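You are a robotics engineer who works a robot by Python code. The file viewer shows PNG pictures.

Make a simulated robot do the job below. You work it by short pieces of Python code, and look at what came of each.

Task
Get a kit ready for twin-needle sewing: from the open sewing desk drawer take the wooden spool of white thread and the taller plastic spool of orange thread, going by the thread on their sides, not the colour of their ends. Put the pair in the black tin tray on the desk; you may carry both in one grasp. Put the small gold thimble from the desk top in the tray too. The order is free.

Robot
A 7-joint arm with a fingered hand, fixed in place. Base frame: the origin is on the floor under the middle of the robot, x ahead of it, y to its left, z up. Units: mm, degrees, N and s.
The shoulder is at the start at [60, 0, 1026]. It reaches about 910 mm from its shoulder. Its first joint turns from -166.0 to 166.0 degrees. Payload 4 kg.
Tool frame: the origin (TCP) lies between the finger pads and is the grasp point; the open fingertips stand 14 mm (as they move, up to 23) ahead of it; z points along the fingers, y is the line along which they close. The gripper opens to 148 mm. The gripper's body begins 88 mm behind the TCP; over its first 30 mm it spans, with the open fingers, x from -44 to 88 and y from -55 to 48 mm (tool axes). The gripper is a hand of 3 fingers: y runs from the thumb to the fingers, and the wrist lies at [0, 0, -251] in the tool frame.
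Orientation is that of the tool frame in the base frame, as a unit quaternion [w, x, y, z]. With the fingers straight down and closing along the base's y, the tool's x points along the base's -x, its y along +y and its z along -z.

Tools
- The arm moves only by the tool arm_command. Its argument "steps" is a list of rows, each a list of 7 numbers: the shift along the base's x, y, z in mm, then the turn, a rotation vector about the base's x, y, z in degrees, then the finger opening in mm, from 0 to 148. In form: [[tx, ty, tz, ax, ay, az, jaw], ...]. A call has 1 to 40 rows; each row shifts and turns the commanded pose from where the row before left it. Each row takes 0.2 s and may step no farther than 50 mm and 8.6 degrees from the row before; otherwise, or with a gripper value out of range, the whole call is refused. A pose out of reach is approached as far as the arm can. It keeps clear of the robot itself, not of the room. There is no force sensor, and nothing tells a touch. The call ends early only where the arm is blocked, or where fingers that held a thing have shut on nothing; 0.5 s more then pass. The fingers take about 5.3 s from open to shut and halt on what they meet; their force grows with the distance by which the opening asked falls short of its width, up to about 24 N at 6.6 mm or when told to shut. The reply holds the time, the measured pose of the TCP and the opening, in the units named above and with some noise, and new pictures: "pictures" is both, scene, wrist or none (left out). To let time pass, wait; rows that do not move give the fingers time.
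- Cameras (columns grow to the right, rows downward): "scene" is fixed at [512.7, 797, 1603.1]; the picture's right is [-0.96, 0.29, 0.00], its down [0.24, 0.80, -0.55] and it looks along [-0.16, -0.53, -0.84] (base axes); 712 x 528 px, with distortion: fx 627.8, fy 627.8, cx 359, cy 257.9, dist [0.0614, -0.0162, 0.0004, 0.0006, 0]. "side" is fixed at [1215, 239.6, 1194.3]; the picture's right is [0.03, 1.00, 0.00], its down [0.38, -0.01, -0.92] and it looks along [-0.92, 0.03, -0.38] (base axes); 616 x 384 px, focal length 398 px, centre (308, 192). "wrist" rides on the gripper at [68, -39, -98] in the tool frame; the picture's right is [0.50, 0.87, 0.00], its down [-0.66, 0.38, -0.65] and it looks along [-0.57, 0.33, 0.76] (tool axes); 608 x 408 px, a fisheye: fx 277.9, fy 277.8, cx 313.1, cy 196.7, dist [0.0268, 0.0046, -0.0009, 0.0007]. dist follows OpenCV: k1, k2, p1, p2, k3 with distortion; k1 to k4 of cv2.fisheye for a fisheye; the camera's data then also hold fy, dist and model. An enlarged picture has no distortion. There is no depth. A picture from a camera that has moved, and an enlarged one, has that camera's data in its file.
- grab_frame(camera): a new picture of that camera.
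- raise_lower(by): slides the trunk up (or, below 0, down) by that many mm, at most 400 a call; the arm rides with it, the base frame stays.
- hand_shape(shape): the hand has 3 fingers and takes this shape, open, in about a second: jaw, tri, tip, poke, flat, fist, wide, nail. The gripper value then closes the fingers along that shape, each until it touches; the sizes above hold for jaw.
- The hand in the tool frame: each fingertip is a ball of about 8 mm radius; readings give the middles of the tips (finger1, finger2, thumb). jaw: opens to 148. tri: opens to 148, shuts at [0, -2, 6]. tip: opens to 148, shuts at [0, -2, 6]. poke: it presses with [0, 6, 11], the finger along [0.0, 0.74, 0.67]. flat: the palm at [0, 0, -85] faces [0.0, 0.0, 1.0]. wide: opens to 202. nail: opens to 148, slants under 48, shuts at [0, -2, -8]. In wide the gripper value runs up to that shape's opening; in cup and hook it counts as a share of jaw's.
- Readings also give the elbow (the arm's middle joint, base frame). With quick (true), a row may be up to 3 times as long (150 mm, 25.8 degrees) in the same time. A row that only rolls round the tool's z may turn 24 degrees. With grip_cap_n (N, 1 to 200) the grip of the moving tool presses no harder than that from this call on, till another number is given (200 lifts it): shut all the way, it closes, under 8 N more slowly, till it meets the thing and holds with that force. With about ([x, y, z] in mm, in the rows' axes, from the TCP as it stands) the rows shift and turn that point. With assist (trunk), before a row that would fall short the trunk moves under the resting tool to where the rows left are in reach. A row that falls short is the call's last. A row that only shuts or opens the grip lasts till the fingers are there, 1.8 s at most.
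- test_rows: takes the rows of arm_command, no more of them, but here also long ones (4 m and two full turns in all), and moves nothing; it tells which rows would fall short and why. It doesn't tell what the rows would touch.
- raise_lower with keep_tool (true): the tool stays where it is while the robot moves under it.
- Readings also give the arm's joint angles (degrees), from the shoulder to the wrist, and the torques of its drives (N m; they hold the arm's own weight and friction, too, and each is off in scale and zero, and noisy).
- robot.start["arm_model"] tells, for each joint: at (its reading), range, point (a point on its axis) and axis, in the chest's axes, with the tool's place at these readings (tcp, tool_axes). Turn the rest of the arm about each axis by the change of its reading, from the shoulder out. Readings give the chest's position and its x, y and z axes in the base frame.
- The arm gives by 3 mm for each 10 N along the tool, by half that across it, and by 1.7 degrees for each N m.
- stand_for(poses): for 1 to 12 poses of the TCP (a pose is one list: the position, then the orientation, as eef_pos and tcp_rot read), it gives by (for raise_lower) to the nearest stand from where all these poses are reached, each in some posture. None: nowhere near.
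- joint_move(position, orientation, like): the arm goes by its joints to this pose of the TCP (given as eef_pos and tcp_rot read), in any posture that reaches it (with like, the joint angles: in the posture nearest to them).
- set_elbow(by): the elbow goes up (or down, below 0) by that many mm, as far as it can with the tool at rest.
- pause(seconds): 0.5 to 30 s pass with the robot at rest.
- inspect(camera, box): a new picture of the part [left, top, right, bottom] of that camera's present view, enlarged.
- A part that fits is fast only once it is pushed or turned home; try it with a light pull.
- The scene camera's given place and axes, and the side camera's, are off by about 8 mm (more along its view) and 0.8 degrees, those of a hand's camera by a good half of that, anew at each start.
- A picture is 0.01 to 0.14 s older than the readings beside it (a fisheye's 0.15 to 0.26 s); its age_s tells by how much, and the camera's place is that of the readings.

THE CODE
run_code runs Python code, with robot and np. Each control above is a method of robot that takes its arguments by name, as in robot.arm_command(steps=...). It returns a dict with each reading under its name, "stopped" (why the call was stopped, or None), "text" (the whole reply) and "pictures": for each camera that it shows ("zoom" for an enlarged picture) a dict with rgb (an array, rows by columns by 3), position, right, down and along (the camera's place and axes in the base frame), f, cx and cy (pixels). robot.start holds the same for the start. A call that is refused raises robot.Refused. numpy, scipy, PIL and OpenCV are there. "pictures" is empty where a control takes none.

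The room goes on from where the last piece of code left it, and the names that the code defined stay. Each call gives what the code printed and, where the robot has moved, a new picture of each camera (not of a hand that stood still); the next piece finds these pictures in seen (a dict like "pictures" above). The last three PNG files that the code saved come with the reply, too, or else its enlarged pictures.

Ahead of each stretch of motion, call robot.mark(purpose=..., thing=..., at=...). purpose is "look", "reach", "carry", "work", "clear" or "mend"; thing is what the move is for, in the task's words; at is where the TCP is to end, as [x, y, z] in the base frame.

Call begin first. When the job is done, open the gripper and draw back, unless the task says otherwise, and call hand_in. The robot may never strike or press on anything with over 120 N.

Request:
begin()

```text
The code runs in /workdir/runs/start0.
clock: 0.0
eef_pos: [141.6, 450.1, 1079.1]
tcp_rot: [0.0, 0.001, 1.0, 0.0]
finger_gap: 147.9
shape: jaw
fingertips: [[70.9, 41.7, 5.7], [-70.6, 41.3, 5.8], [-0.4, -81.8, 6.4]]
joint angles: [-75.9, 17.1, 4.9, 80.7, -1.5, 82.2, -9.2]
joint torques: [0.26, -12.41, 1.97, -7.45, 0.07, 0.33, 0.13]
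elbow: [91.8, 132.0, 1336.8]
trunk travel left (down, up): [-461.0, 129.0]
chest position: [0.3, 0.4, 1026.9]
chest axes: [[1.0, 0.0, 0.0], [0.0, 1.0, -0.0002], [0.0, 0.0002, 1.0]]
at 0 s; pictures: scene, wrist, side
```

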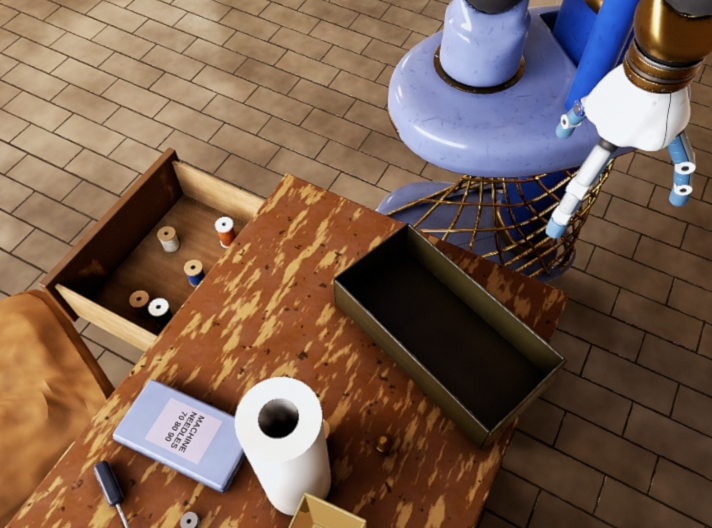

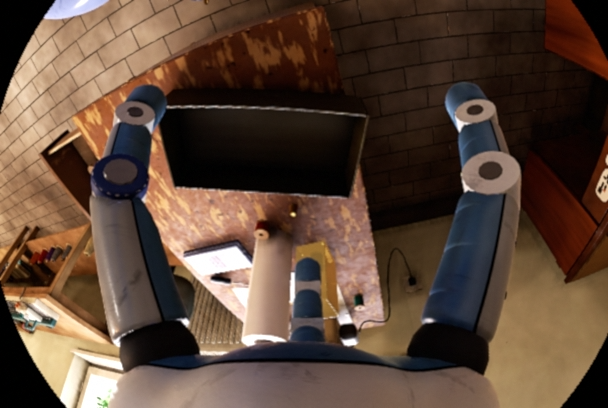

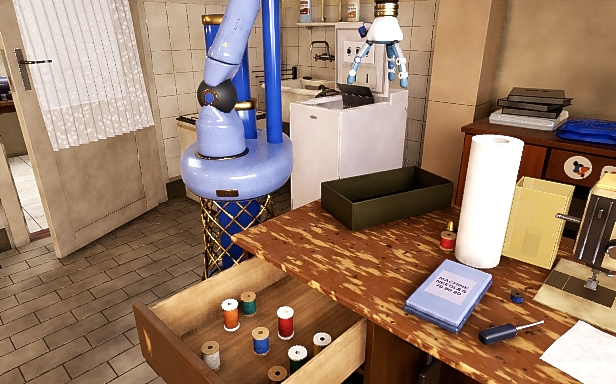

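```python
from PIL import Image
import json
st=robot.start
print(st.keys())
for k,v in st['pictures'].items():
    print(k,{a:(b if a!='rgb' else b.shape) for a,b in v.items()})
print(st['arm_model'])
z1=robot.inspect(camera='side',box=[180,270,360,384])
z2=robot.inspect(camera='scene',box=[110,195,270,335])
z3=robot.inspect(camera='scene',box=[300,390,440,500])
for z in (z1,z2,z3):
    print({a:(b if a!='rgb' else b.shape) for a,b in z['pictures']['zoom'].items()})
```

```text
dict_keys(['stopped', 'text', 'clock', 'eef_pos', 'tcp_rot', 'finger_gap', 'shape', 'fingertips', 'joint angles', 'joint torques', 'elbow', 'trunk travel left (down, up)', 'chest position', 'chest axes', 'pictures', 'arm_model'])
scene {'position': array([ 512.7,  797. , 1603.1]), 'right': array([-0.9585,  0.2852,  0.    ]), 'down': array([ 0.2382,  0.8006, -0.5498]), 'along': array([-0.1568, -0.5269, -0.8353]), 'f': 627.8, 'cx': 359.0, 'cy': 257.9, 'fy': 627.8, 'dist': array([ 0.0614, -0.0162,  0.0004,  0.0006,  0.    ]), 'model': 'radial', 'age_s': 0.049, 'rgb': (528, 712, 3)}
wrist {'position': array([  74.1,  410.6, 1176.3]), 'right': array([-5.013e-01,  8.652e-01, -6.000e-04]), 'down': array([0.6542, 0.3794, 0.6543]), 'along': array([ 0.5664,  0.3277, -0.7563]), 'f': 277.9, 'cx': 313.1, 'cy': 196.7, 'fy': 277.8, 'dist': array([ 0.0268,  0.0046, -0.0009,  0.0007]), 'model': 'fisheye', 'age_s': 0.187, 'rgb': (408, 608, 3)}
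side {'position': array([1215. ,  239.6, 1194.3]), 'right': array([0.0274, 0.9996, 0.    ]), 'down': array([ 0.3817, -0.0105, -0.9242]), 'along': array([-0.9239,  0.0253, -0.3818]), 'f': 398.5, 'cx': 308.0, 'cy': 192.0, 'age_s': 0.037, 'rgb': (384, 616, 3)}
{'at': [-75.87, 17.08, 4.92, 80.75, -1.45, 82.23, -9.24], 'range': [[-164.0, 164.0], [-84.0, 118.0], [-147.0, 147.0], [2.0, 147.0], [-164.0, 164.0], [-115.0, 115.0], [-172.0, 172.0]], 'point': [[60.0, -0.2, -161.7], [60.0, -0.2, 0.2], [67.3, 28.6, 96.7], [89.6, 130.1, 311.3], [107.8, 236.0, 333.5], [142.7, 451.1, 303.8], [142.7, 451.1, 233.8]], 'axis': [[0.0, 0.0002, -1.0], [-0.9697, 0.2442, 0.0001], [0.0717, 0.2846, 0.956], [-0.9862, 0.1637, 0.0252], [0.1589, 0.978, -0.1349], [-0.9871, 0.1604, 0.0001], [0.0, 0.0003, -1.0]], 'slides': [False, False, False, False, False, False, False], 'tcp': [142.7, 451.2, 53.1], 'tool_axes': [[-1.0, -0.0002, 0.0], [-0.0002, 1.0, 0.0003], [0.0, 0.0003, -1.0]]}
{'position': array([1215. ,  239.6, 1194.3]), 'right': array([0.0274, 0.9996, 0.    ]), 'down': array([ 0.3817, -0.0105, -0.9242]), 'along': array([-0.9239,  0.0253, -0.3818]), 'f': 1342.2, 'cx': 436.0, 'cy': -262.7, 'age_s': 0.037, 'rgb': (384, 616, 3)}
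{'position': array([ 512.7,  797. , 1603.1]), 'right': array([-0.9585,  0.2852,  0.    ]), 'down': array([ 0.2382,  0.8006, -0.5498]), 'along': array([-0.1568, -0.5269, -0.8353]), 'f': 2363.0, 'cx': 987.6, 'cy': 236.4, 'age_s': 0.049, 'rgb': (526, 712, 3)}
{'position': array([ 512.7,  797. , 1603.1]), 'right': array([-0.9585,  0.2852,  0.    ]), 'down': array([ 0.2382,  0.8006, -0.5498]), 'along': array([-0.1568, -0.5269, -0.8353]), 'f': 3047.0, 'cx': 302.8, 'cy': -638.6, 'age_s': 0.049, 'rgb': (526, 712, 3)}
at 0 s; pictures: 002_zoom.png, 003_zoom.png, 004_zoom.png
```

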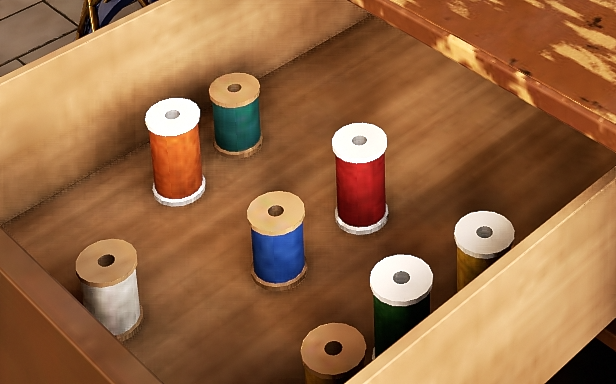

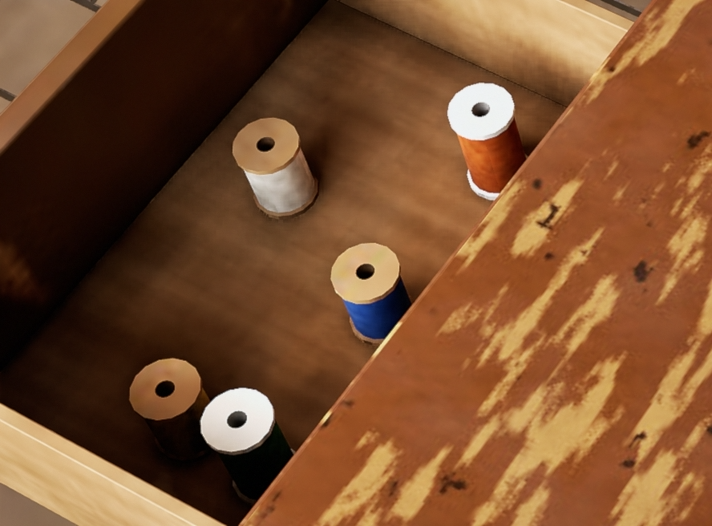

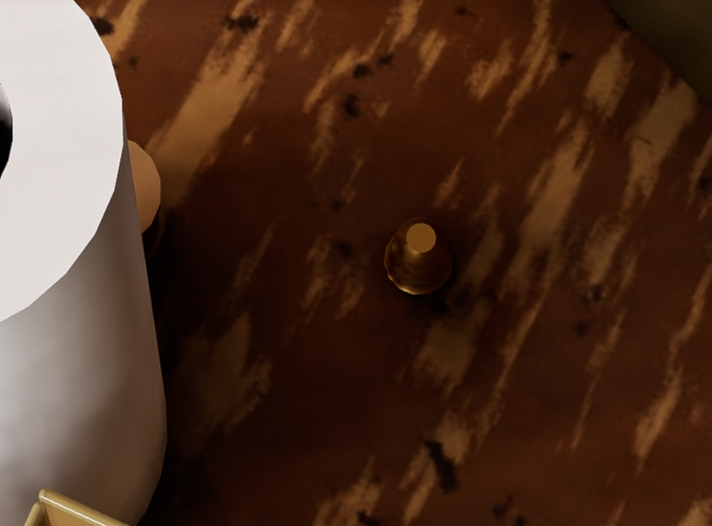

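```python
import cv2
from scipy.spatial.transform import Rotation as Rot
def ray(c,u,v):
    f=c['f']; fy=c.get('fy',f)
    K=np.array([[f,0,c['cx']],[0,fy,c['cy']],[0,0,1.]])
    p=np.array([[[u,v]]],float)
    m=c.get('model')
    if m=='fisheye': x,y=cv2.fisheye.undistortPoints(p,K,np.array(c['dist'],float))[0,0]
    elif m=='radial': x,y=cv2.undistortPoints(p,K,np.array(c['dist'],float))[0,0]
    else: x,y=(u-c['cx'])/f,(v-c['cy'])/fy
    d=x*np.array(c['right'])+y*np.array(c['down'])+np.array(c['along'])
    return np.array(c['position'],float),d/np.linalg.norm(d)
def proj(c,P):
    P=np.atleast_2d(np.array(P,float))-c['position']
    q=np.stack([P@c['right'],P@c['down'],P@c['along']],1)
    f=c['f']; fy=c.get('fy',f)
    K=np.array([[f,0,c['cx']],[0,fy,c['cy']],[0,0,1.]])
    m=c.get('model')
    if m=='fisheye': return cv2.fisheye.projectPoints(q[None],np.zeros(3),np.zeros(3),K,np.array(c['dist'],float))[0][0]
    if m=='radial': return cv2.projectPoints(q,np.zeros(3),np.zeros(3),K,np.array(c['dist'],float))[0][:,0]
    return np.stack([q[:,0]/q[:,2]*f+c['cx'],q[:,1]/q[:,2]*fy+c['cy']],1)
def tri(*obs):
    A=np.zeros((3,3));b=np.zeros(3);R=[]
    for c,u,v in obs:
        o,d=ray(c,u,v);M=np.eye(3)-np.outer(d,d);A+=M;b+=M@o;R.append((o,M))
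    P=np.linalg.solve(A,b)
    return P.round(1),[round(float(np.linalg.norm(M@(P-o))),1) for o,M in R]
def onz(c,u,v,z):
    o,d=ray(c,u,v);return (o+d*(z-o[2])/d[2]).round(1)
Z1,Z2,Z3=[z['pictures']['zoom'] for z in (z1,z2,z3)]
SC,SI,W0=[st['pictures'][k] for k in ('scene','side','wrist')]
for n,a,b in [('white',(107,260),(265.5,144.5)),('orange',(172.5,114),(480.5,109)),('blue',(276,210),(365.5,271.5)),('brown',(333.5,348),(165,389)),('green',(401.5,277),(237,419))]:
    print(n,tri((Z1,*a),(Z2,*b)))
z4=robot.inspect(camera='side',box=[300,150,480,262]);Z4=z4['pictures']['zoom']
z5=robot.inspect(camera='scene',box=[300,210,600,460]);Z5=z5['pictures']['zoom']
z6=robot.inspect(camera='wrist',box=[230,170,350,260]);Z6=z6['pictures']['zoom']
```

```text
white (array([659.4,  73.9, 675.8]), [9.9, 9.9])
orange (array([556.3,  93.2, 688.9]), [10.2, 10.2])
blue (array([624.6, 159.6, 675.7]), [10.0, 10.0])
brown (array([720.5, 195.5, 675.4]), [9.6, 9.6])
green (array([689. , 228.6, 688.5]), [9.8, 9.8])
at 0 s; pictures: 005_zoom.png, 006_zoom.png, 007_zoom.png
```

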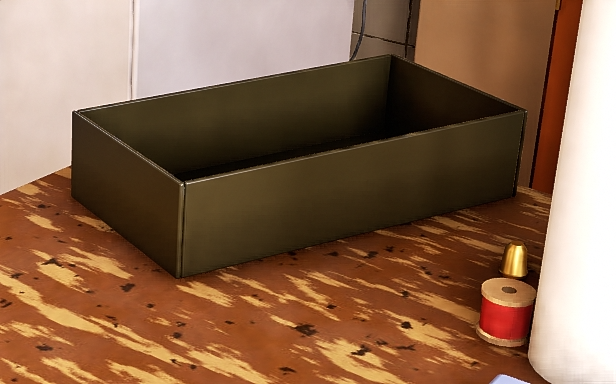

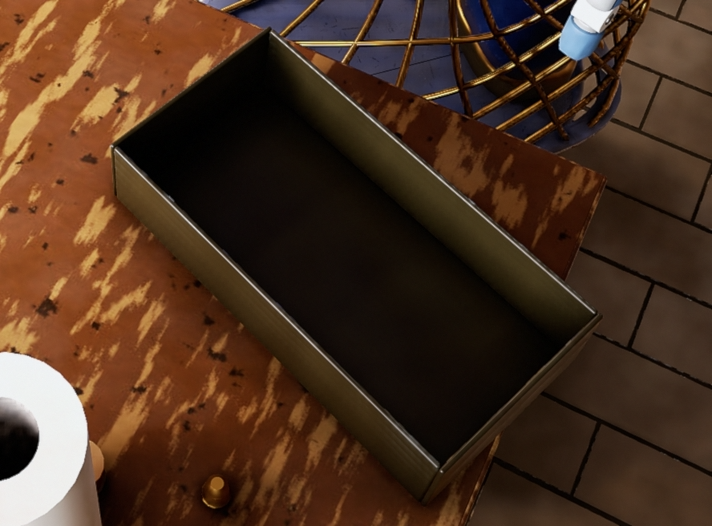

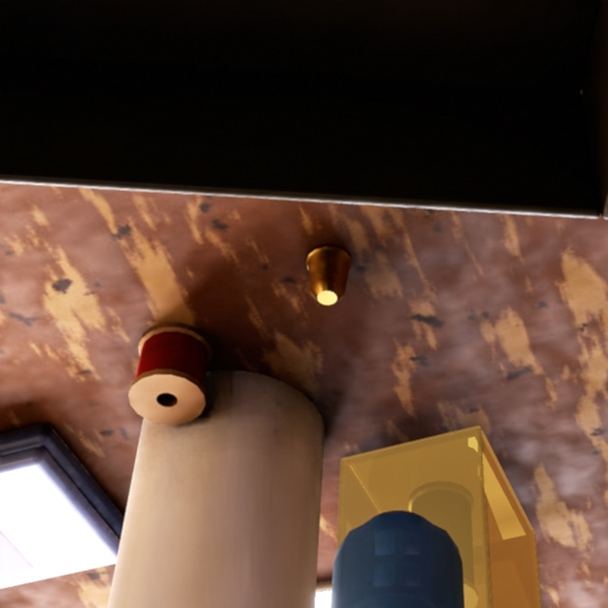

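```python
z7=robot.inspect(camera='side',box=[325,20,435,100]);Z7=z7['pictures']['zoom']
z8=robot.inspect(camera='scene',box=[520,90,712,250]);Z8=z8['pictures']['zoom']
z9=robot.inspect(camera='wrist',box=[60,0,400,260]);Z9=z9['pictures']['zoom']
def Rq(q): return Rot.from_quat([q[1],q[2],q[3],q[0]])
tips=np.array(st['eef_pos'])+Rq(st['tcp_rot']).apply(st['fingertips'])
print(tips,proj(Z7,tips),proj(Z8,tips),proj(W0,tips),proj(Z9,tips))
```

```text
[[  70.78354172  491.94171646 1073.4       ]
 [ 212.28245872  491.25871754 1073.3       ]
 [ 141.83639936  368.2993636  1072.7       ]] [[343.13389692 260.82947497]
 [400.20941228 291.14131649]
 [144.71495537 277.06504367]] [[558.17458305 371.6773376 ]
 [158.8068247  471.82157408]
 [184.28470733 151.53448836]] [[480.11716507 107.23453442]
 [313.95582813 276.20462625]
 [149.61130011 105.0741829 ]] [[705.78342345 329.24179798]
 [490.17365607 535.78315312]
 [277.97573822 326.87859028]]
at 0 s; pictures: 008_zoom.png, 009_zoom.png, 010_zoom.png
```

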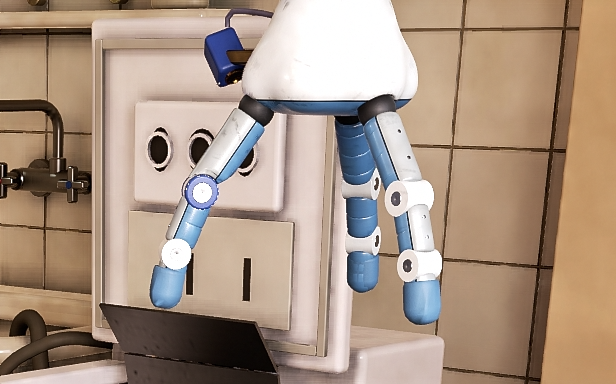

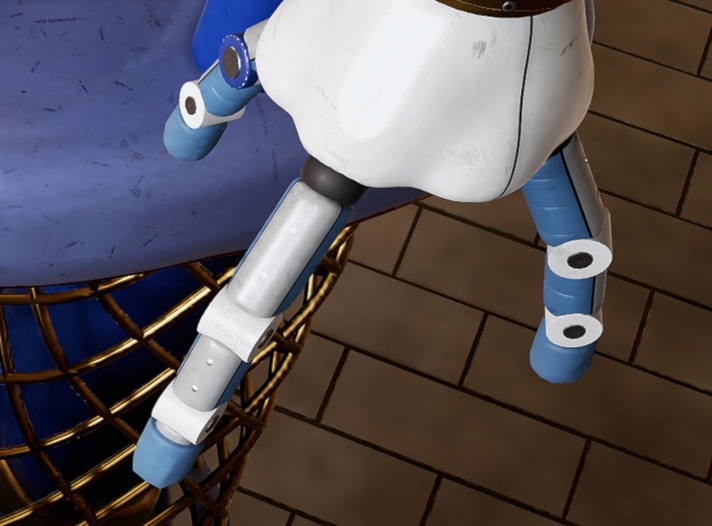

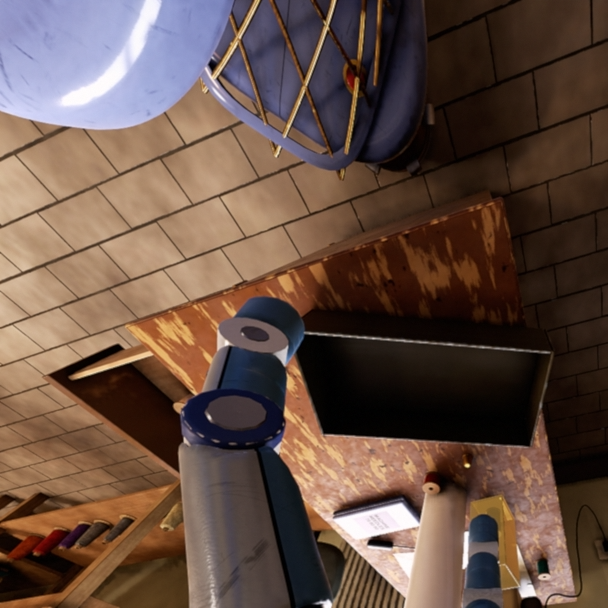

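```python
z10=robot.inspect(camera='side',box=[120,220,384,384]);Z10=z10['pictures']['zoom']
z11=robot.inspect(camera='scene',box=[20,135,320,360]);Z11=z11['pictures']['zoom']
z12=robot.inspect(camera='scene',box=[200,350,440,528]);Z12=z12['pictures']['zoom']
```

```text
at 0 s; pictures: 011_zoom.png, 012_zoom.png, 013_zoom.png
```

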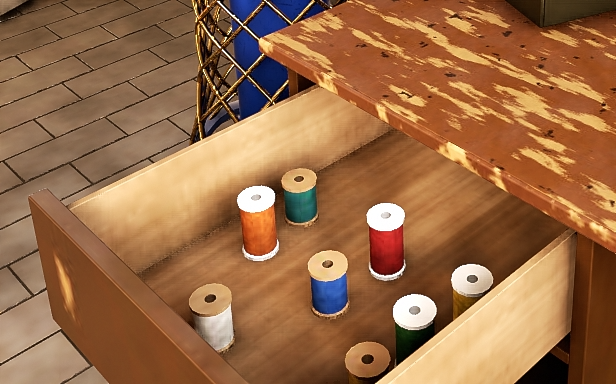

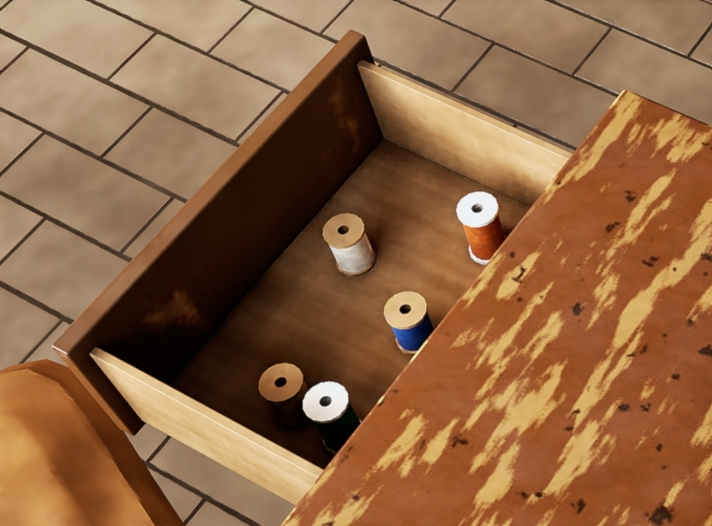

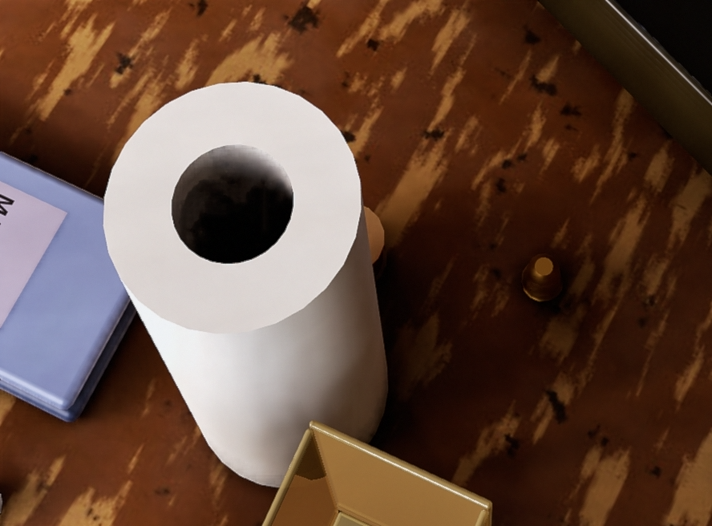

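```python
from scipy.optimize import least_squares
z13=robot.inspect(camera='side',box=[420,120,616,280]);Z13=z13['pictures']['zoom']
for c in (SC,Z2,Z3,Z5,Z8,Z11,Z12): c['cam']='scene'
for c in (SI,Z1,Z4,Z7,Z10,Z13): c['cam']='side'
for c in (W0,Z6,Z9): c['cam']='wrist'
def corr(c,par):
    i=['scene','side','wrist'].index(c['cam']);p=par[6*i:6*i+6]
    d=dict(c)
    if c['cam']=='wrist':
        Rt=c['Rt']; dp=Rt.apply(p[:3]); R=Rot.from_rotvec(Rt.apply(np.radians(p[3:])))
    else: dp=p[:3];R=Rot.from_rotvec(np.radians(p[3:]))
    d['position']=c['position']+dp
    for k in ('right','down','along'): d[k]=R.apply(c[k])
    return d
for c in (W0,Z6,Z9): c['Rt']=Rq(st['tcp_rot'])
OBS={
'white':[(Z1,107,260),(Z2,265.5,144.5)],
'orange':[(Z1,172.5,114),(Z2,480.5,109)],
'blue':[(Z1,276,210),(Z2,365.5,271.5)],
'brown':[(Z1,333.5,348),(Z2,165,389)],
'green':[(Z1,401.5,277),(Z2,237,419)],
'A':[(Z5,269,29),(Z4,75,111)],
'B':[(Z5,113,147),(Z4,183,183),(Z9,324,434)],
'C':[(Z5,441,469),(Z4,526,111),(Z9,531,446),(Z6,604,217)],
'D':[(Z5,601,315),(Z4,391,54),(Z9,553,352)],
'Bb':[(Z5,116,196),(Z4,180,278)],
'Cb':[(Z5,423,503),(Z4,515,195)],
'thimble':[(Z3,421,237),(Z4,516,244),(Z6,327,297)],
'desk1':[(Z10,260,38),(Z11,624,90),(Z9,126,326)],
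'desk2':[(Z5,605,177),(Z9,503,197)],
'red':[(Z4,509,290),(Z6,167,400)],
'front1':[(Z10,29,195),(Z11,351,30)],
'f1':[(Z7,362,276),(Z8,558,358)],
'f2':[(Z7,422,306),(Z8,161,460)],
'th':[(Z7,165,292),(Z8,187,138)],
}
KNOWN={'f1':tips[0],'f2':tips[1],'th':tips[2]}
LEVEL=[['white','blue','brown'],['orange','green'],['A','B','C','D'],['desk1','desk2','Bb','Cb']]
def bundle():
    names=list(OBS)
    X0=np.concatenate([np.zeros(18)]+[tri(*OBS[n])[0] if n not in KNOWN else KNOWN[n] for n in names])
    def res(X,show=False):
        par=X[:18];r=[]
        r+=list(par[0:3]/6)+list(par[3:6]/.55)+list(par[6:9]/6)+list(par[9:12]/.55)+list(par[12:15]/3)+list(par[15:18]/.35)
        P={n:X[18+3*i:21+3*i] for i,n in enumerate(names)}
        cache={}
        for n in names:
            es=[]
            for c,u,v in OBS[n]:
                if id(c) not in cache: cache[id(c)]=corr(c,par)
                cc=cache[id(c)]
                o,d=ray(cc,u,v);w=P[n]-o;e=w-d*(w@d)
                r+=list(e/(0.3+0.0006*np.linalg.norm(w)));es.append(round(float(np.linalg.norm(e)),1))
            if n in KNOWN: r+=list((P[n]-KNOWN[n])/1.5)
            if show: print(n,P[n].round(1),es)
        for L in LEVEL:
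            zs=np.array([P[n][2] for n in L]);r+=list((zs-zs.mean())/0.7)
        return P if show else np.array(r)
    s=least_squares(res,X0)
    print('cost',s.cost,s.x[:18].reshape(3,6).round(2))
    return s.x[:18],res(s.x,True)
PAR,PT=bundle()
C=lambda c:corr(c,PAR)
```

```text
cost 14.090592976952527 [[ 4.85  0.35  1.95  0.42  0.08 -0.06]
 [-5.29 -1.27 -0.37 -0.28  0.43  0.45]
 [ 3.46  3.09 -3.09 -0.26 -0.02 -0.1 ]]
white [659.   74.5 678.9] [0.1, 0.2]
orange [556.2  93.  691.9] [0.1, 0.2]
blue [623.8 159.5 678.9] [0.0, 0.0]
brown [719.3 195.9 678.8] [0.1, 0.1]
green [687.8 228.7 691.8] [0.1, 0.1]
A [286.7 288.8 845.7] [0.2, 0.3]
B [418.  351.3 845.5] [0.4, 0.5, 0.4]
C [293.8 614.  844.9] [0.1, 0.9, 1.1, 0.9]
D [162.7 552.7 845.7] [1.4, 0.8, 0.5]
Bb [418.  351.2 777.7] [0.4, 0.4]
Cb [293.4 614.9 777.8] [0.6, 0.8]
thimble [414.8 571.3 798.2] [0.5, 0.5, 0.3]
desk1 [430.4  83.  777.3] [0.1, 0.1, 0.1]
desk2 [ 76.4 434.7 777.1] [1.2, 0.4]
red [493.7 538.  806.8] [0.3, 0.2]
front1 [618.6 -65.8 745.1] [0.2, 0.3]
f1 [  70.8  491.2 1072.9] [0.4, 0.1]
f2 [ 212.8  491.3 1072.8] [0.3, 0.3]
th [ 142.2  368.2 1072.8] [0.2, 0.2]
at 0 s; pictures: 014_zoom.png
```

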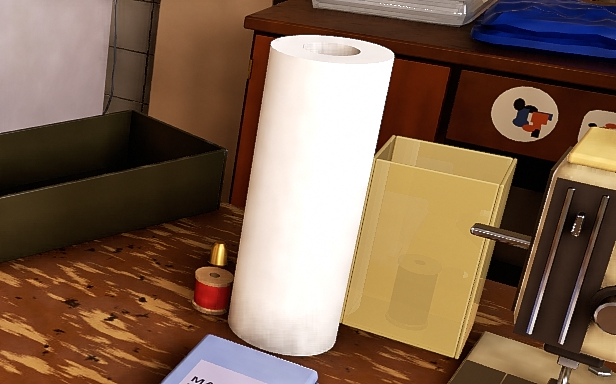

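```python
T=lambda *o: tri(*[(C(c),u,v) for c,u,v in o])
print('roll top',T((Z13,331,48),(Z12,233,204)))
zt=T((Z13,331,48),(Z12,233,204))[0][2]
print('roll rim',[onz(C(Z12),*p,zt) for p in [(104,210),(361,200),(240,82),(225,332)]])
print('ybox',T((Z13,375,157),(Z12,311,423)),T((Z13,394,136),(Z12,490,502)))
print('desk edge',[onz(C(Z11),*p,777.3) for p in [(624,90),(450,312),(283,524)]],[onz(C(Z10),*p,777.3) for p in [(260,38),(440,135),(615,232)]])
print('front top',[onz(C(Z11),*p,745) for p in [(351,30),(364,35),(53,346),(68,352)]])
print('side top corner',T((Z10,70,208),(Z11,359,63)))
zs=T((Z10,70,208),(Z11,359,63))[0][2]
print('side1',[onz(C(Z11),*p,zs) for p in [(359,65),(570,157)]],'side2',[onz(C(Z11),*p,zs) for p in [(97,348),(323,469)]])
# spool sizes
for n,l,r in [('white',(233,146),(299,143)),('orange',(447,111),(515,109))]:
    z=PT[n][2];print(n,np.linalg.norm(onz(C(Z2),*l,z)-onz(C(Z2),*r,z)))
for n,p,z in [('teal',(234.5,88),678.9),('red',(359.5,141),691.9),('yellow',(484.5,231.5),691.9),('yellow',(484.5,231.5),678.9)]: print(n,onz(C(Z1),*p,z))
def draw(c,items,fn,scale=1):
    im=cv2.resize(c['rgb'].copy(),None,fx=scale,fy=scale,interpolation=cv2.INTER_CUBIC)
    for P,col in items:
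        for u,v in proj(C(c),P):
            if abs(u)<5000 and abs(v)<5000: cv2.circle(im,(int(round(u*scale)),int(round(v*scale))),1,col,-1)
    Image.fromarray(im).save(fn)
def circ(x,y,z,r,n=24): 
    a=np.linspace(0,2*np.pi,n,endpoint=False);return np.stack([x+r*np.cos(a),y+r*np.sin(a),0*a+z],1)
it=[]
for n in ('white','orange','blue'):
    x,y,z=PT[n]; it+=[(circ(x,y,z,16.5),(0,255,0)),(circ(x,y,636,16.5),(0,255,255))]
draw(Z1,it,'a.png',2);draw(Z2,it,'b.png',1.5)
x,y,z=PT['thimble']
draw(Z3,[(circ(x,y,z,4.2,12),(0,255,0)),(circ(x,y,777.4,9.5,16),(0,255,255))],'c.png',1.5)
```

```text
roll top (array([ 532.1,  584. , 1014.1]), [0.3, 0.3])
roll rim [array([ 572.5,  574.4, 1014.1]), array([ 492.2,  594.8, 1014.1]), array([ 520.8,  544. , 1014.1]), array([ 543.6,  623.4, 1014.1])]
ybox (array([525.5, 636.6, 925.4]), [0.0, 0.0]) (array([473.2, 679. , 923.5]), [0.2, 0.2])
desk edge [array([430.5,  83.1, 777.3]), array([584.6, 238. , 777.3]), array([706.6, 359.9, 777.3])] [array([430.5,  83. , 777.3]), array([594.4, 249.2, 777.3]), array([710.5, 363.7, 777.3])]
front top [array([618.7, -65.5, 745. ]), array([609.6, -57.3, 745. ]), array([849.6, 166.7, 745. ]), array([840. , 174.5, 745. ])]
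side top corner (array([618.7, -37.7, 733.9]), [1.7, 1.7])
side1 [array([618.8, -37.9, 733.9]), array([479.5,  98.1, 733.9])] side2 [array([825. , 168.8, 733.9]), array([687.5, 305.2, 733.9])]
white 31.240998703626595
orange 32.209315422715875
teal [514.6 123.8 678.9]
red [583.3 204.2 691.9]
yellow [657.4 271.9 691.9]
yellow [643.1 272.7 678.9]
at 0 s; pictures: a.png, b.png, c.png
```

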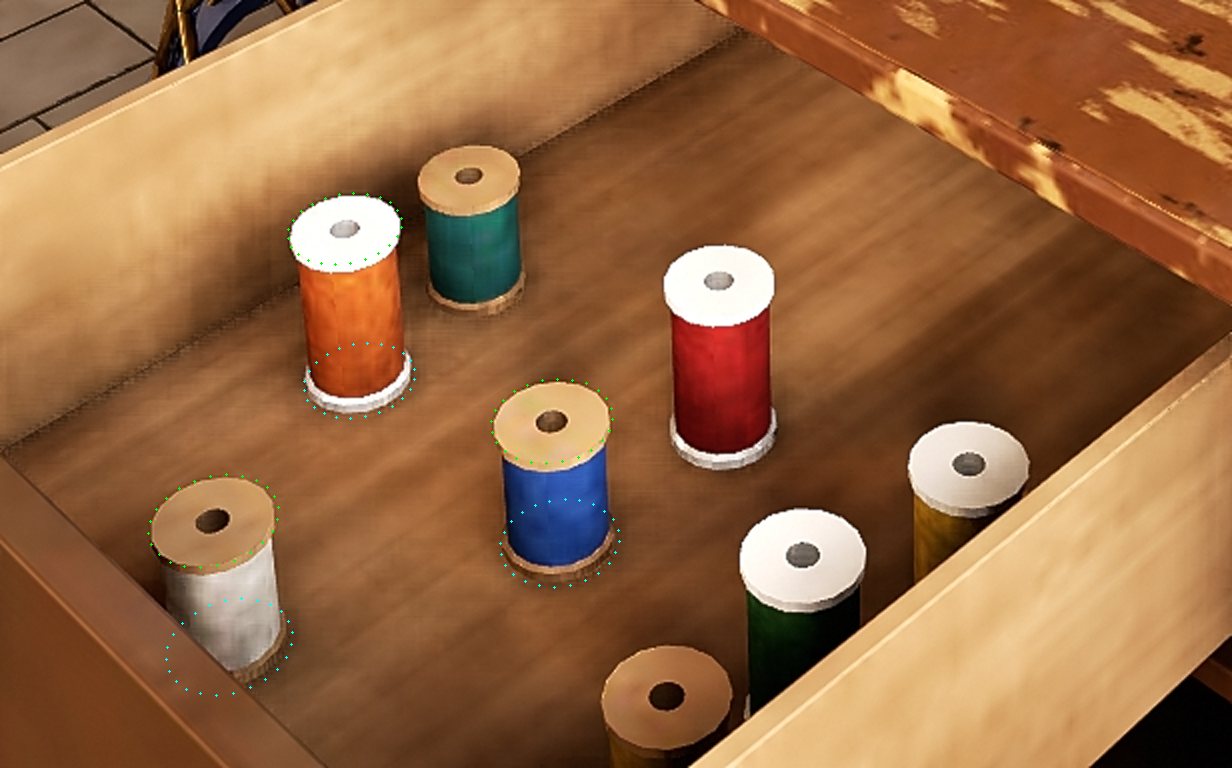

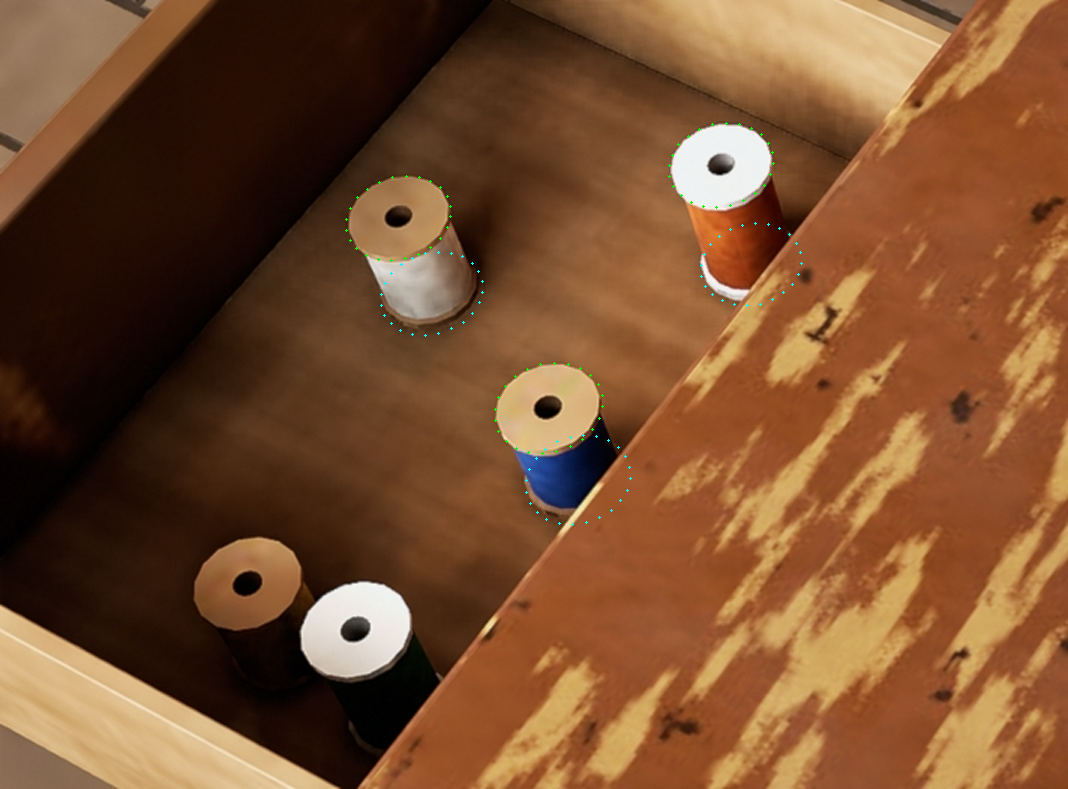

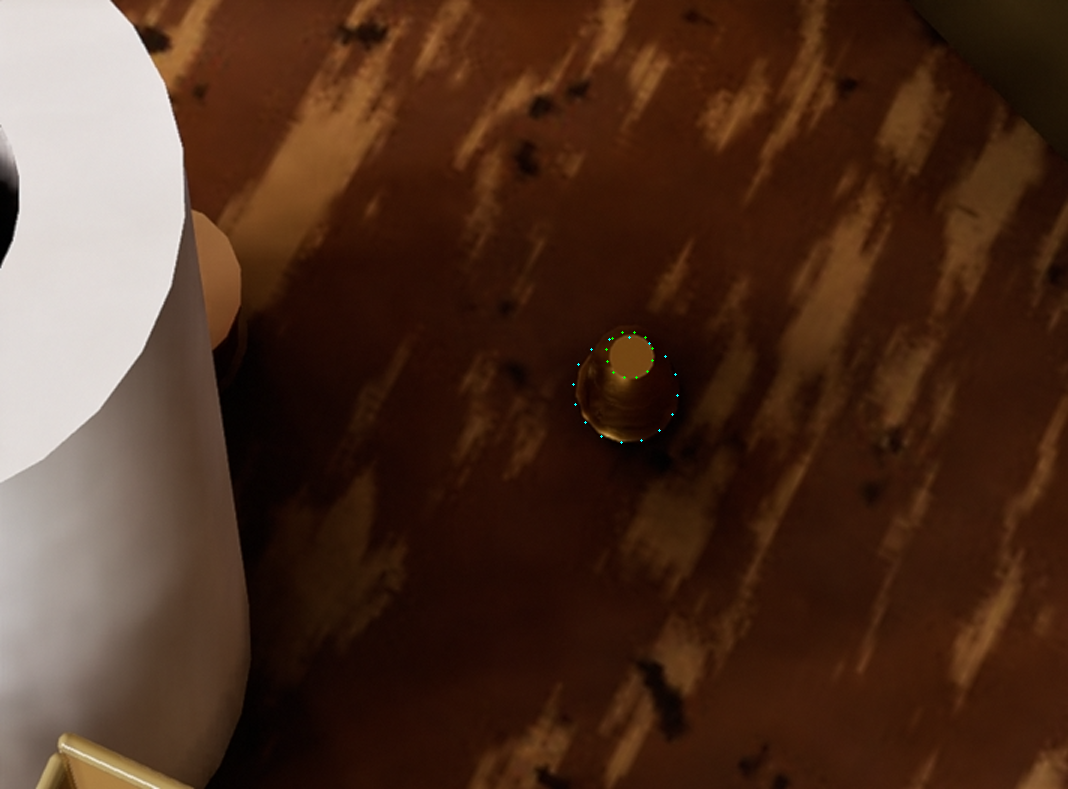

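```python
z=robot.inspect(camera='side',box=[255,322,355,384])['pictures']['zoom']
Image.fromarray((255*(z['rgb']/255.)**0.55).astype(np.uint8)).save('a.png')
z=robot.inspect(camera='scene',box=[540,0,712,140])['pictures']['zoom'];Image.fromarray(z['rgb']).save('b.png')
R0=Rq([0,0,1,0])
def Ry(yaw): return Rot.from_euler('z',yaw,degrees=True)*R0
def qof(R): x,y,z,w=R.as_quat();return [float(w),float(x),float(y),float(z)]
poses=[[414.8,571.3,793]+qof(Ry(25)),[659,74.5,668]+qof(Ry(15)),[556,93,680]+qof(Ry(25)),[270,500,797]+qof(Ry(25)),[310,400,815]+qof(Ry(25)),[659,74.5,900]+qof(Ry(15))]
print(robot.stand_for(poses=poses)['text'])
from scipy.interpolate import CubicSpline
CMD={'p':np.array(st['eef_pos'],float),'R':Rq(st['tcp_rot']),'g':148.}
def bez(ctrl,m=400):
    from math import comb
    ctrl=np.array(ctrl,float);n=len(ctrl)-1;t=np.linspace(0,1,m)[:,None]
    return sum(comb(n,i)*t**i*(1-t)**(n-i)*ctrl[i] for i in range(n+1))
def plan(path,n,R1=None,g1=None,rspan=(0,1),gspan=(0,1),ramp=0.3):
    path=np.array(path,float)
    s=np.r_[0,np.cumsum(np.linalg.norm(np.diff(path,axis=0),axis=1))]
    t=(np.arange(n)+.5)/n
    v=np.sin(np.pi/2*np.clip(np.minimum(t,1-t)/ramp,0,1));f=np.cumsum(v)/v.sum()
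    P=np.stack([np.interp(f*s[-1],s,path[:,i]) for i in range(3)],1)
    R1=CMD['R'] if R1 is None else R1;g1=CMD['g'] if g1 is None else g1
    rv=np.degrees((R1*CMD['R'].inv()).as_rotvec())
    fr=np.clip((f-rspan[0])/(rspan[1]-rspan[0]),0,1)
    fg=np.clip(((np.arange(n)+1)/n-gspan[0])/(gspan[1]-gspan[0]),0,1)
    dP=np.diff(np.vstack([CMD['p'],P]),axis=0);dr=np.diff(np.r_[0,fr])[:,None]*rv
    g=CMD['g']+(g1-CMD['g'])*fg
    return np.c_[dP,dr,g].round(3).tolist(),P
def run(rows,**k):
    global LAST
    r=robot.arm_command(steps=rows,**k);LAST=r
    for row in rows:
        CMD['p']=CMD['p']+row[:3];CMD['R']=Rot.from_rotvec(np.radians(row[3:6]))*CMD['R'];CMD['g']=row[6]
    if r['stopped']:
        CMD['p']=np.array(r['eef_pos'],float);CMD['R']=Rq(r['tcp_rot'])
    print(r['text']);print('cmd',CMD['p'].round(1),'stopped',r['stopped'])
    return r
TH=PT['thimble'].copy()
rows,P=plan(bez([CMD['p'],[330,535,1020],[TH[0]-5,TH[1]-2,950],[TH[0],TH[1],860]]),20,Ry(25),40,gspan=(0,.95))
print(np.c_[P,np.array(rows)[:,6]].round(0))
print(robot.test_rows(steps=rows+[[0,0,-67,0,0,0,40]])['text'])
```

```text
by: None
[[ 144.  451. 1078.  142.]
 [ 153.  455. 1076.  137.]
 [ 166.  461. 1071.  131.]
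 [ 184.  469. 1065.  125.]
 [ 204.  478. 1058.  120.]
 [ 225.  488. 1049.  114.]
 [ 246.  497. 1040.  108.]
 [ 268.  507. 1030.  103.]
 [ 288.  516. 1020.   97.]
 [ 309.  525. 1008.   91.]
 [ 328.  534.  995.   85.]
 [ 347.  542.  981.   80.]
 [ 365.  550.  965.   74.]
 [ 381.  557.  947.   68.]
 [ 395.  563.  927.   63.]
 [ 405.  567.  907.   57.]
 [ 411.  570.  888.   51.]
 [ 414.  571.  873.   46.]
 [ 415.  571.  863.   40.]
 [ 415.  571.  860.   40.]]
would fall short: row 15, 16, 17, 18, 19, 20, 21 (row 15: the arm is stretched; short by 25.0 mm and 2.0 degrees; no clear posture reaches the last pose from here; it does with the tool turned by [14.0, -5.0, 0.0] degrees about the base axes; with assist the robot looks for a place from which the rows are in reach)
fingertips at the last pose, as now bent (base frame): [[334.0, 579.0, 787.0], [463.0, 640.0, 787.0], [451.0, 498.0, 787.0]]
at 0 s; pictures: scene, wrist, side, a.png, b.png
```

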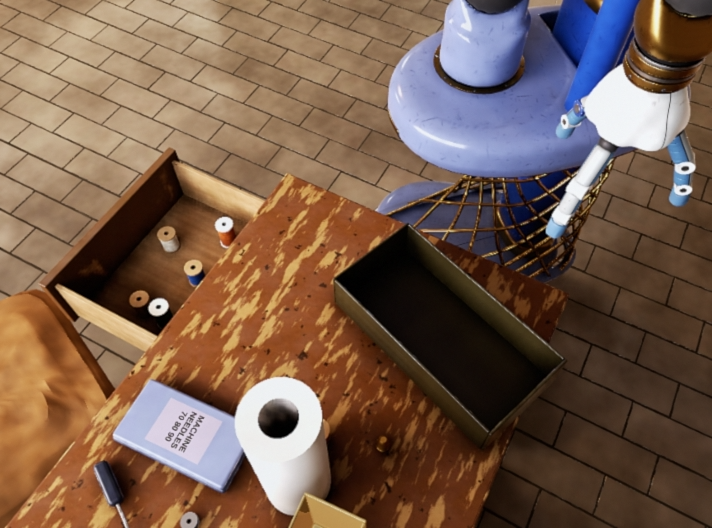

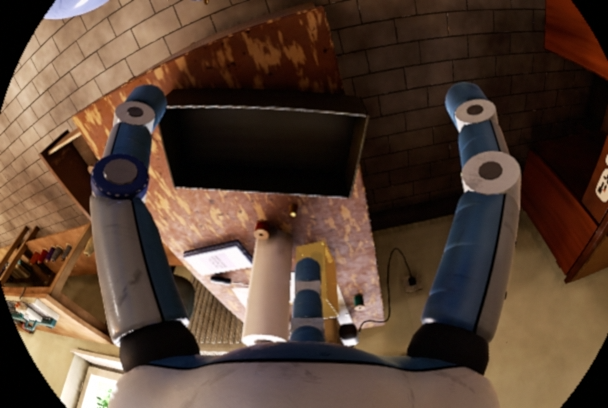

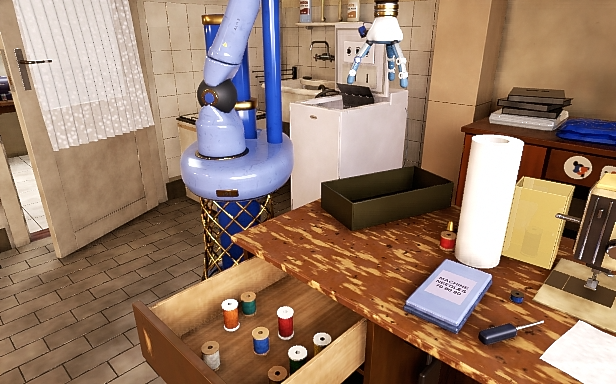

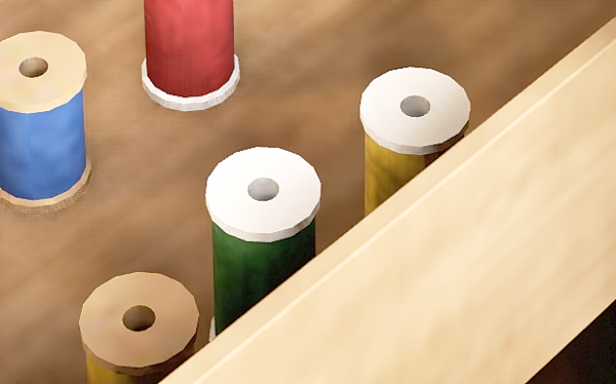

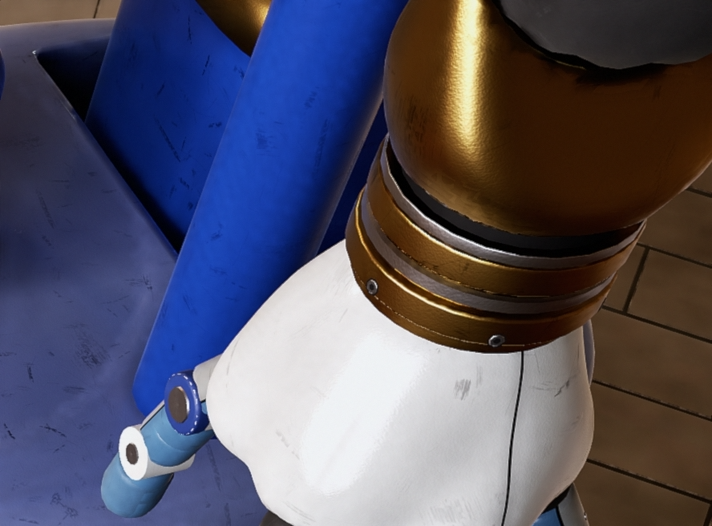

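```python
def Rt(yaw,tilt=0,az=0):
    # fingers lean toward azimuth az by tilt
    a=np.radians(az);ax=np.array([np.sin(a),-np.cos(a),0])
    return Rot.from_rotvec(ax*np.radians(tilt))*Ry(yaw)
for tl in (6,8,10):
    R=Rt(28,tl,58);zz=R.apply([0,0,1])
    G=np.array([TH[0],TH[1],795.]);H=G-zz*55
    rows,P=plan(bez([CMD['p'],[310,510,1020],G-zz*150,H]),20,R,40,rspan=(0,.8),gspan=(0,.95))
    print(tl,zz.round(2),robot.test_rows(steps=rows+[list(G-H)+[0,0,0,40]])['text'])
for p in poses[1:]: print(p[:3],robot.stand_for(poses=[p])['text'])
```

```text
6 [ 0.06  0.09 -0.99] every row is in reach
fingertips at the last pose, as now bent (base frame): [[335.0, 576.0, 785.0], [459.0, 642.0, 798.0], [455.0, 501.0, 785.0]]
8 [ 0.07  0.12 -0.99] every row is in reach
fingertips at the last pose, as now bent (base frame): [[335.0, 576.0, 783.0], [459.0, 642.0, 800.0], [455.0, 501.0, 783.0]]
10 [ 0.09  0.15 -0.98] every row is in reach
fingertips at the last pose, as now bent (base frame): [[335.0, 577.0, 782.0], [459.0, 642.0, 803.0], [455.0, 502.0, 782.0]]
[659, 74.5, 668] by: -100.0
[556, 93, 680] by: 0.0
[270, 500, 797] by: 0.0
[310, 400, 815] by: 0.0
[659, 74.5, 900] by: 100.0
at 0 s; pictures: scene, wrist, side
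```

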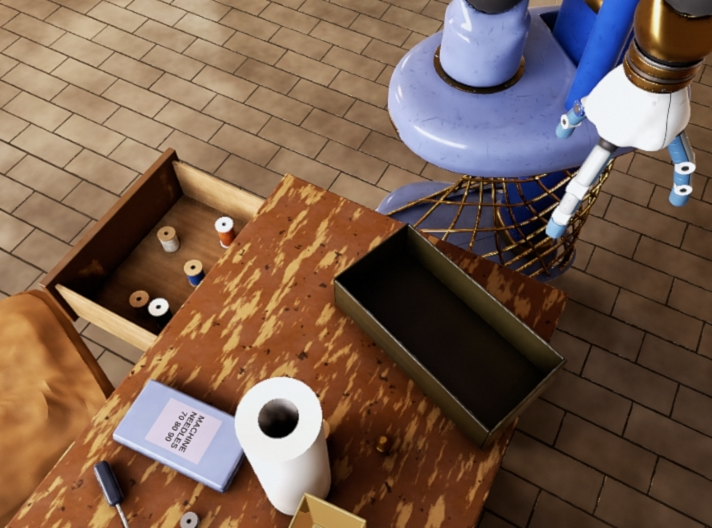

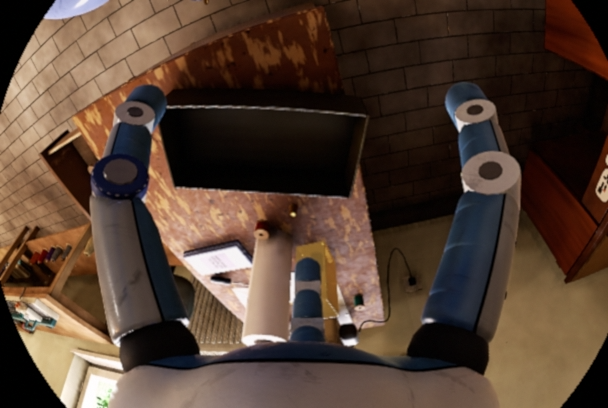

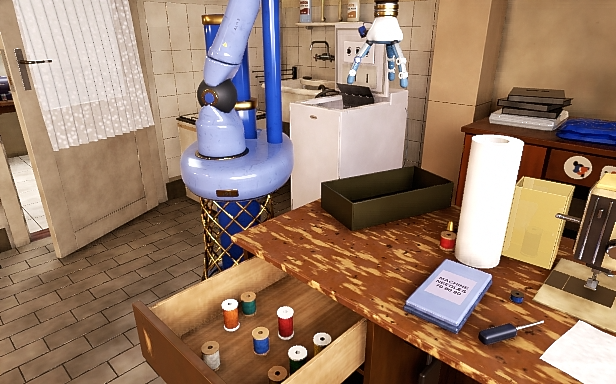

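```python
RT=Rt(28,8,58);zz=RT.apply([0,0,1])
G=np.array([TH[0],TH[1],795.]);H=G-zz*50
rows,P=plan(bez([CMD['p'],[310,510,1020],G-zz*150,H]),20,RT,40,rspan=(0,.8),gspan=(0,.95))
robot.mark(purpose='reach',thing='small gold thimble',at=G.tolist())
r=run(rows)
```

```text
clock: 4.5
eef_pos: [412.3, 566.9, 845.0]
tcp_rot: [0.05, -0.242, 0.968, 0.048]
finger_gap: 39.7
shape: jaw
fingertips: [[22.9, 13.3, 6.3], [-23.8, 14.2, 6.2], [-0.3, -26.8, 5.7]]
joint angles: [-55.3, 61.6, 7.3, 46.0, -7.1, 64.7, -57.1]
joint torques: [0.23, -21.23, 2.36, -6.82, 0.11, 0.08, 0.16]
elbow: [231.7, 260.1, 1155.4]
joints allow a turn about the tool's z of: [250.0, -120.0]
trunk travel left (down, up): [-461.0, 129.0]
chest position: [0.4, 0.5, 1026.9]
chest axes: [[1.0, 0.0, -0.0001], [0.0, 1.0, -0.0003], [0.0001, 0.0003, 1.0]]
cmd [411.1 565.4 844.5] stopped None
at 4 s; pictures: scene, wrist, side
```

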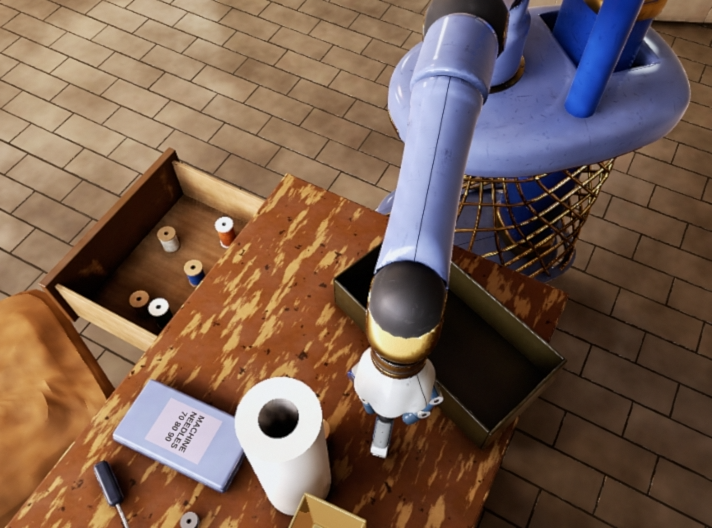

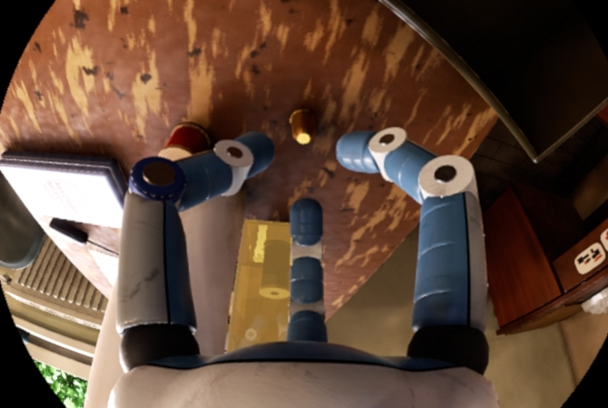

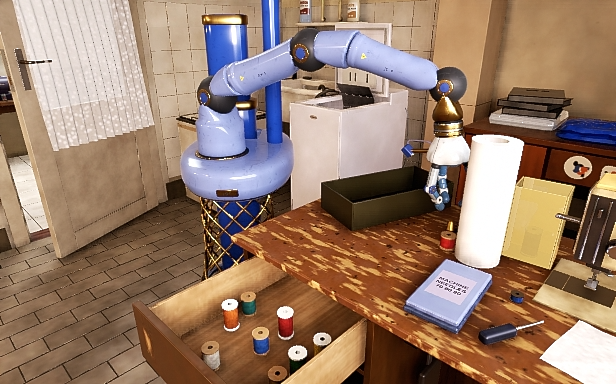

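```python
def zoom(cam,box):
    c=robot.inspect(camera=cam,box=box)['pictures']['zoom'];c['cam']=cam;c['Rt']=Rq(LAST['tcp_rot']);return c
def tipsof(r): return np.array(r['eef_pos'])+Rq(r['tcp_rot']).apply(r['fingertips'])
r1=LAST
W1=zoom('wrist',[220,80,390,250]);S1=zoom('side',[380,130,500,260]);S2=zoom('scene',[330,340,470,470])
W1f=dict(seen['wrist']);W1f['cam']='wrist';W1f['Rt']=Rq(LAST['tcp_rot'])
x,y,z=TH
it=[(circ(x,y,z,4.2,12),(0,255,0)),(circ(x,y,777.4,9.3,16),(0,255,255)),(tipsof(LAST),(255,0,0))]
draw(W1,it,'a.png',1.5);draw(S1,it,'b.png',1.5);draw(S2,it,'c.png',1.5)
# knuckle geometry from the wrist picture: finger planes in tool frame
def infinger(c,u,v,ang,r,off):
    o,d=ray(C(c),u,v);Ri=Rq(r['tcp_rot']).inv();o=Ri.apply(o-r['eef_pos']);d=Ri.apply(d)
    e=np.array([np.cos(np.radians(ang)),np.sin(np.radians(ang)),0]);n=np.cross([0,0,1],e);n*=np.sign(n@o)
    p=o+d*(off-o@n)/(d@n);return round(p@e,1),round(p[2],1)
print('thumb',[infinger(W1f,*p,-90,r1,o) for p,o in [((157,176),10),((233,152),9),((256,151),0),((160,345),0),((130,176),10)]])
print('f1',[infinger(W1f,*p,30,r1,o) for p,o in [((445,174),10),((387,139),9),((355,151),0),((450,348),0),((474,174),10)]])
```

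```text
thumb [(np.float64(55.5), np.float64(-39.7)), (np.float64(36.5), np.float64(-10.9)), (np.float64(26.5), np.float64(10.4)), (np.float64(38.1), np.float64(-82.7)), (np.float64(62.6), np.float64(-44.0))]
f1 [(np.float64(54.7), np.float64(-38.9)), (np.float64(42.8), np.float64(-6.7)), (np.float64(26.9), np.float64(9.5)), (np.float64(39.9), np.float64(-83.4)), (np.float64(62.1), np.float64(-43.7))]
at 4 s; pictures: a.png, b.png, c.png
```

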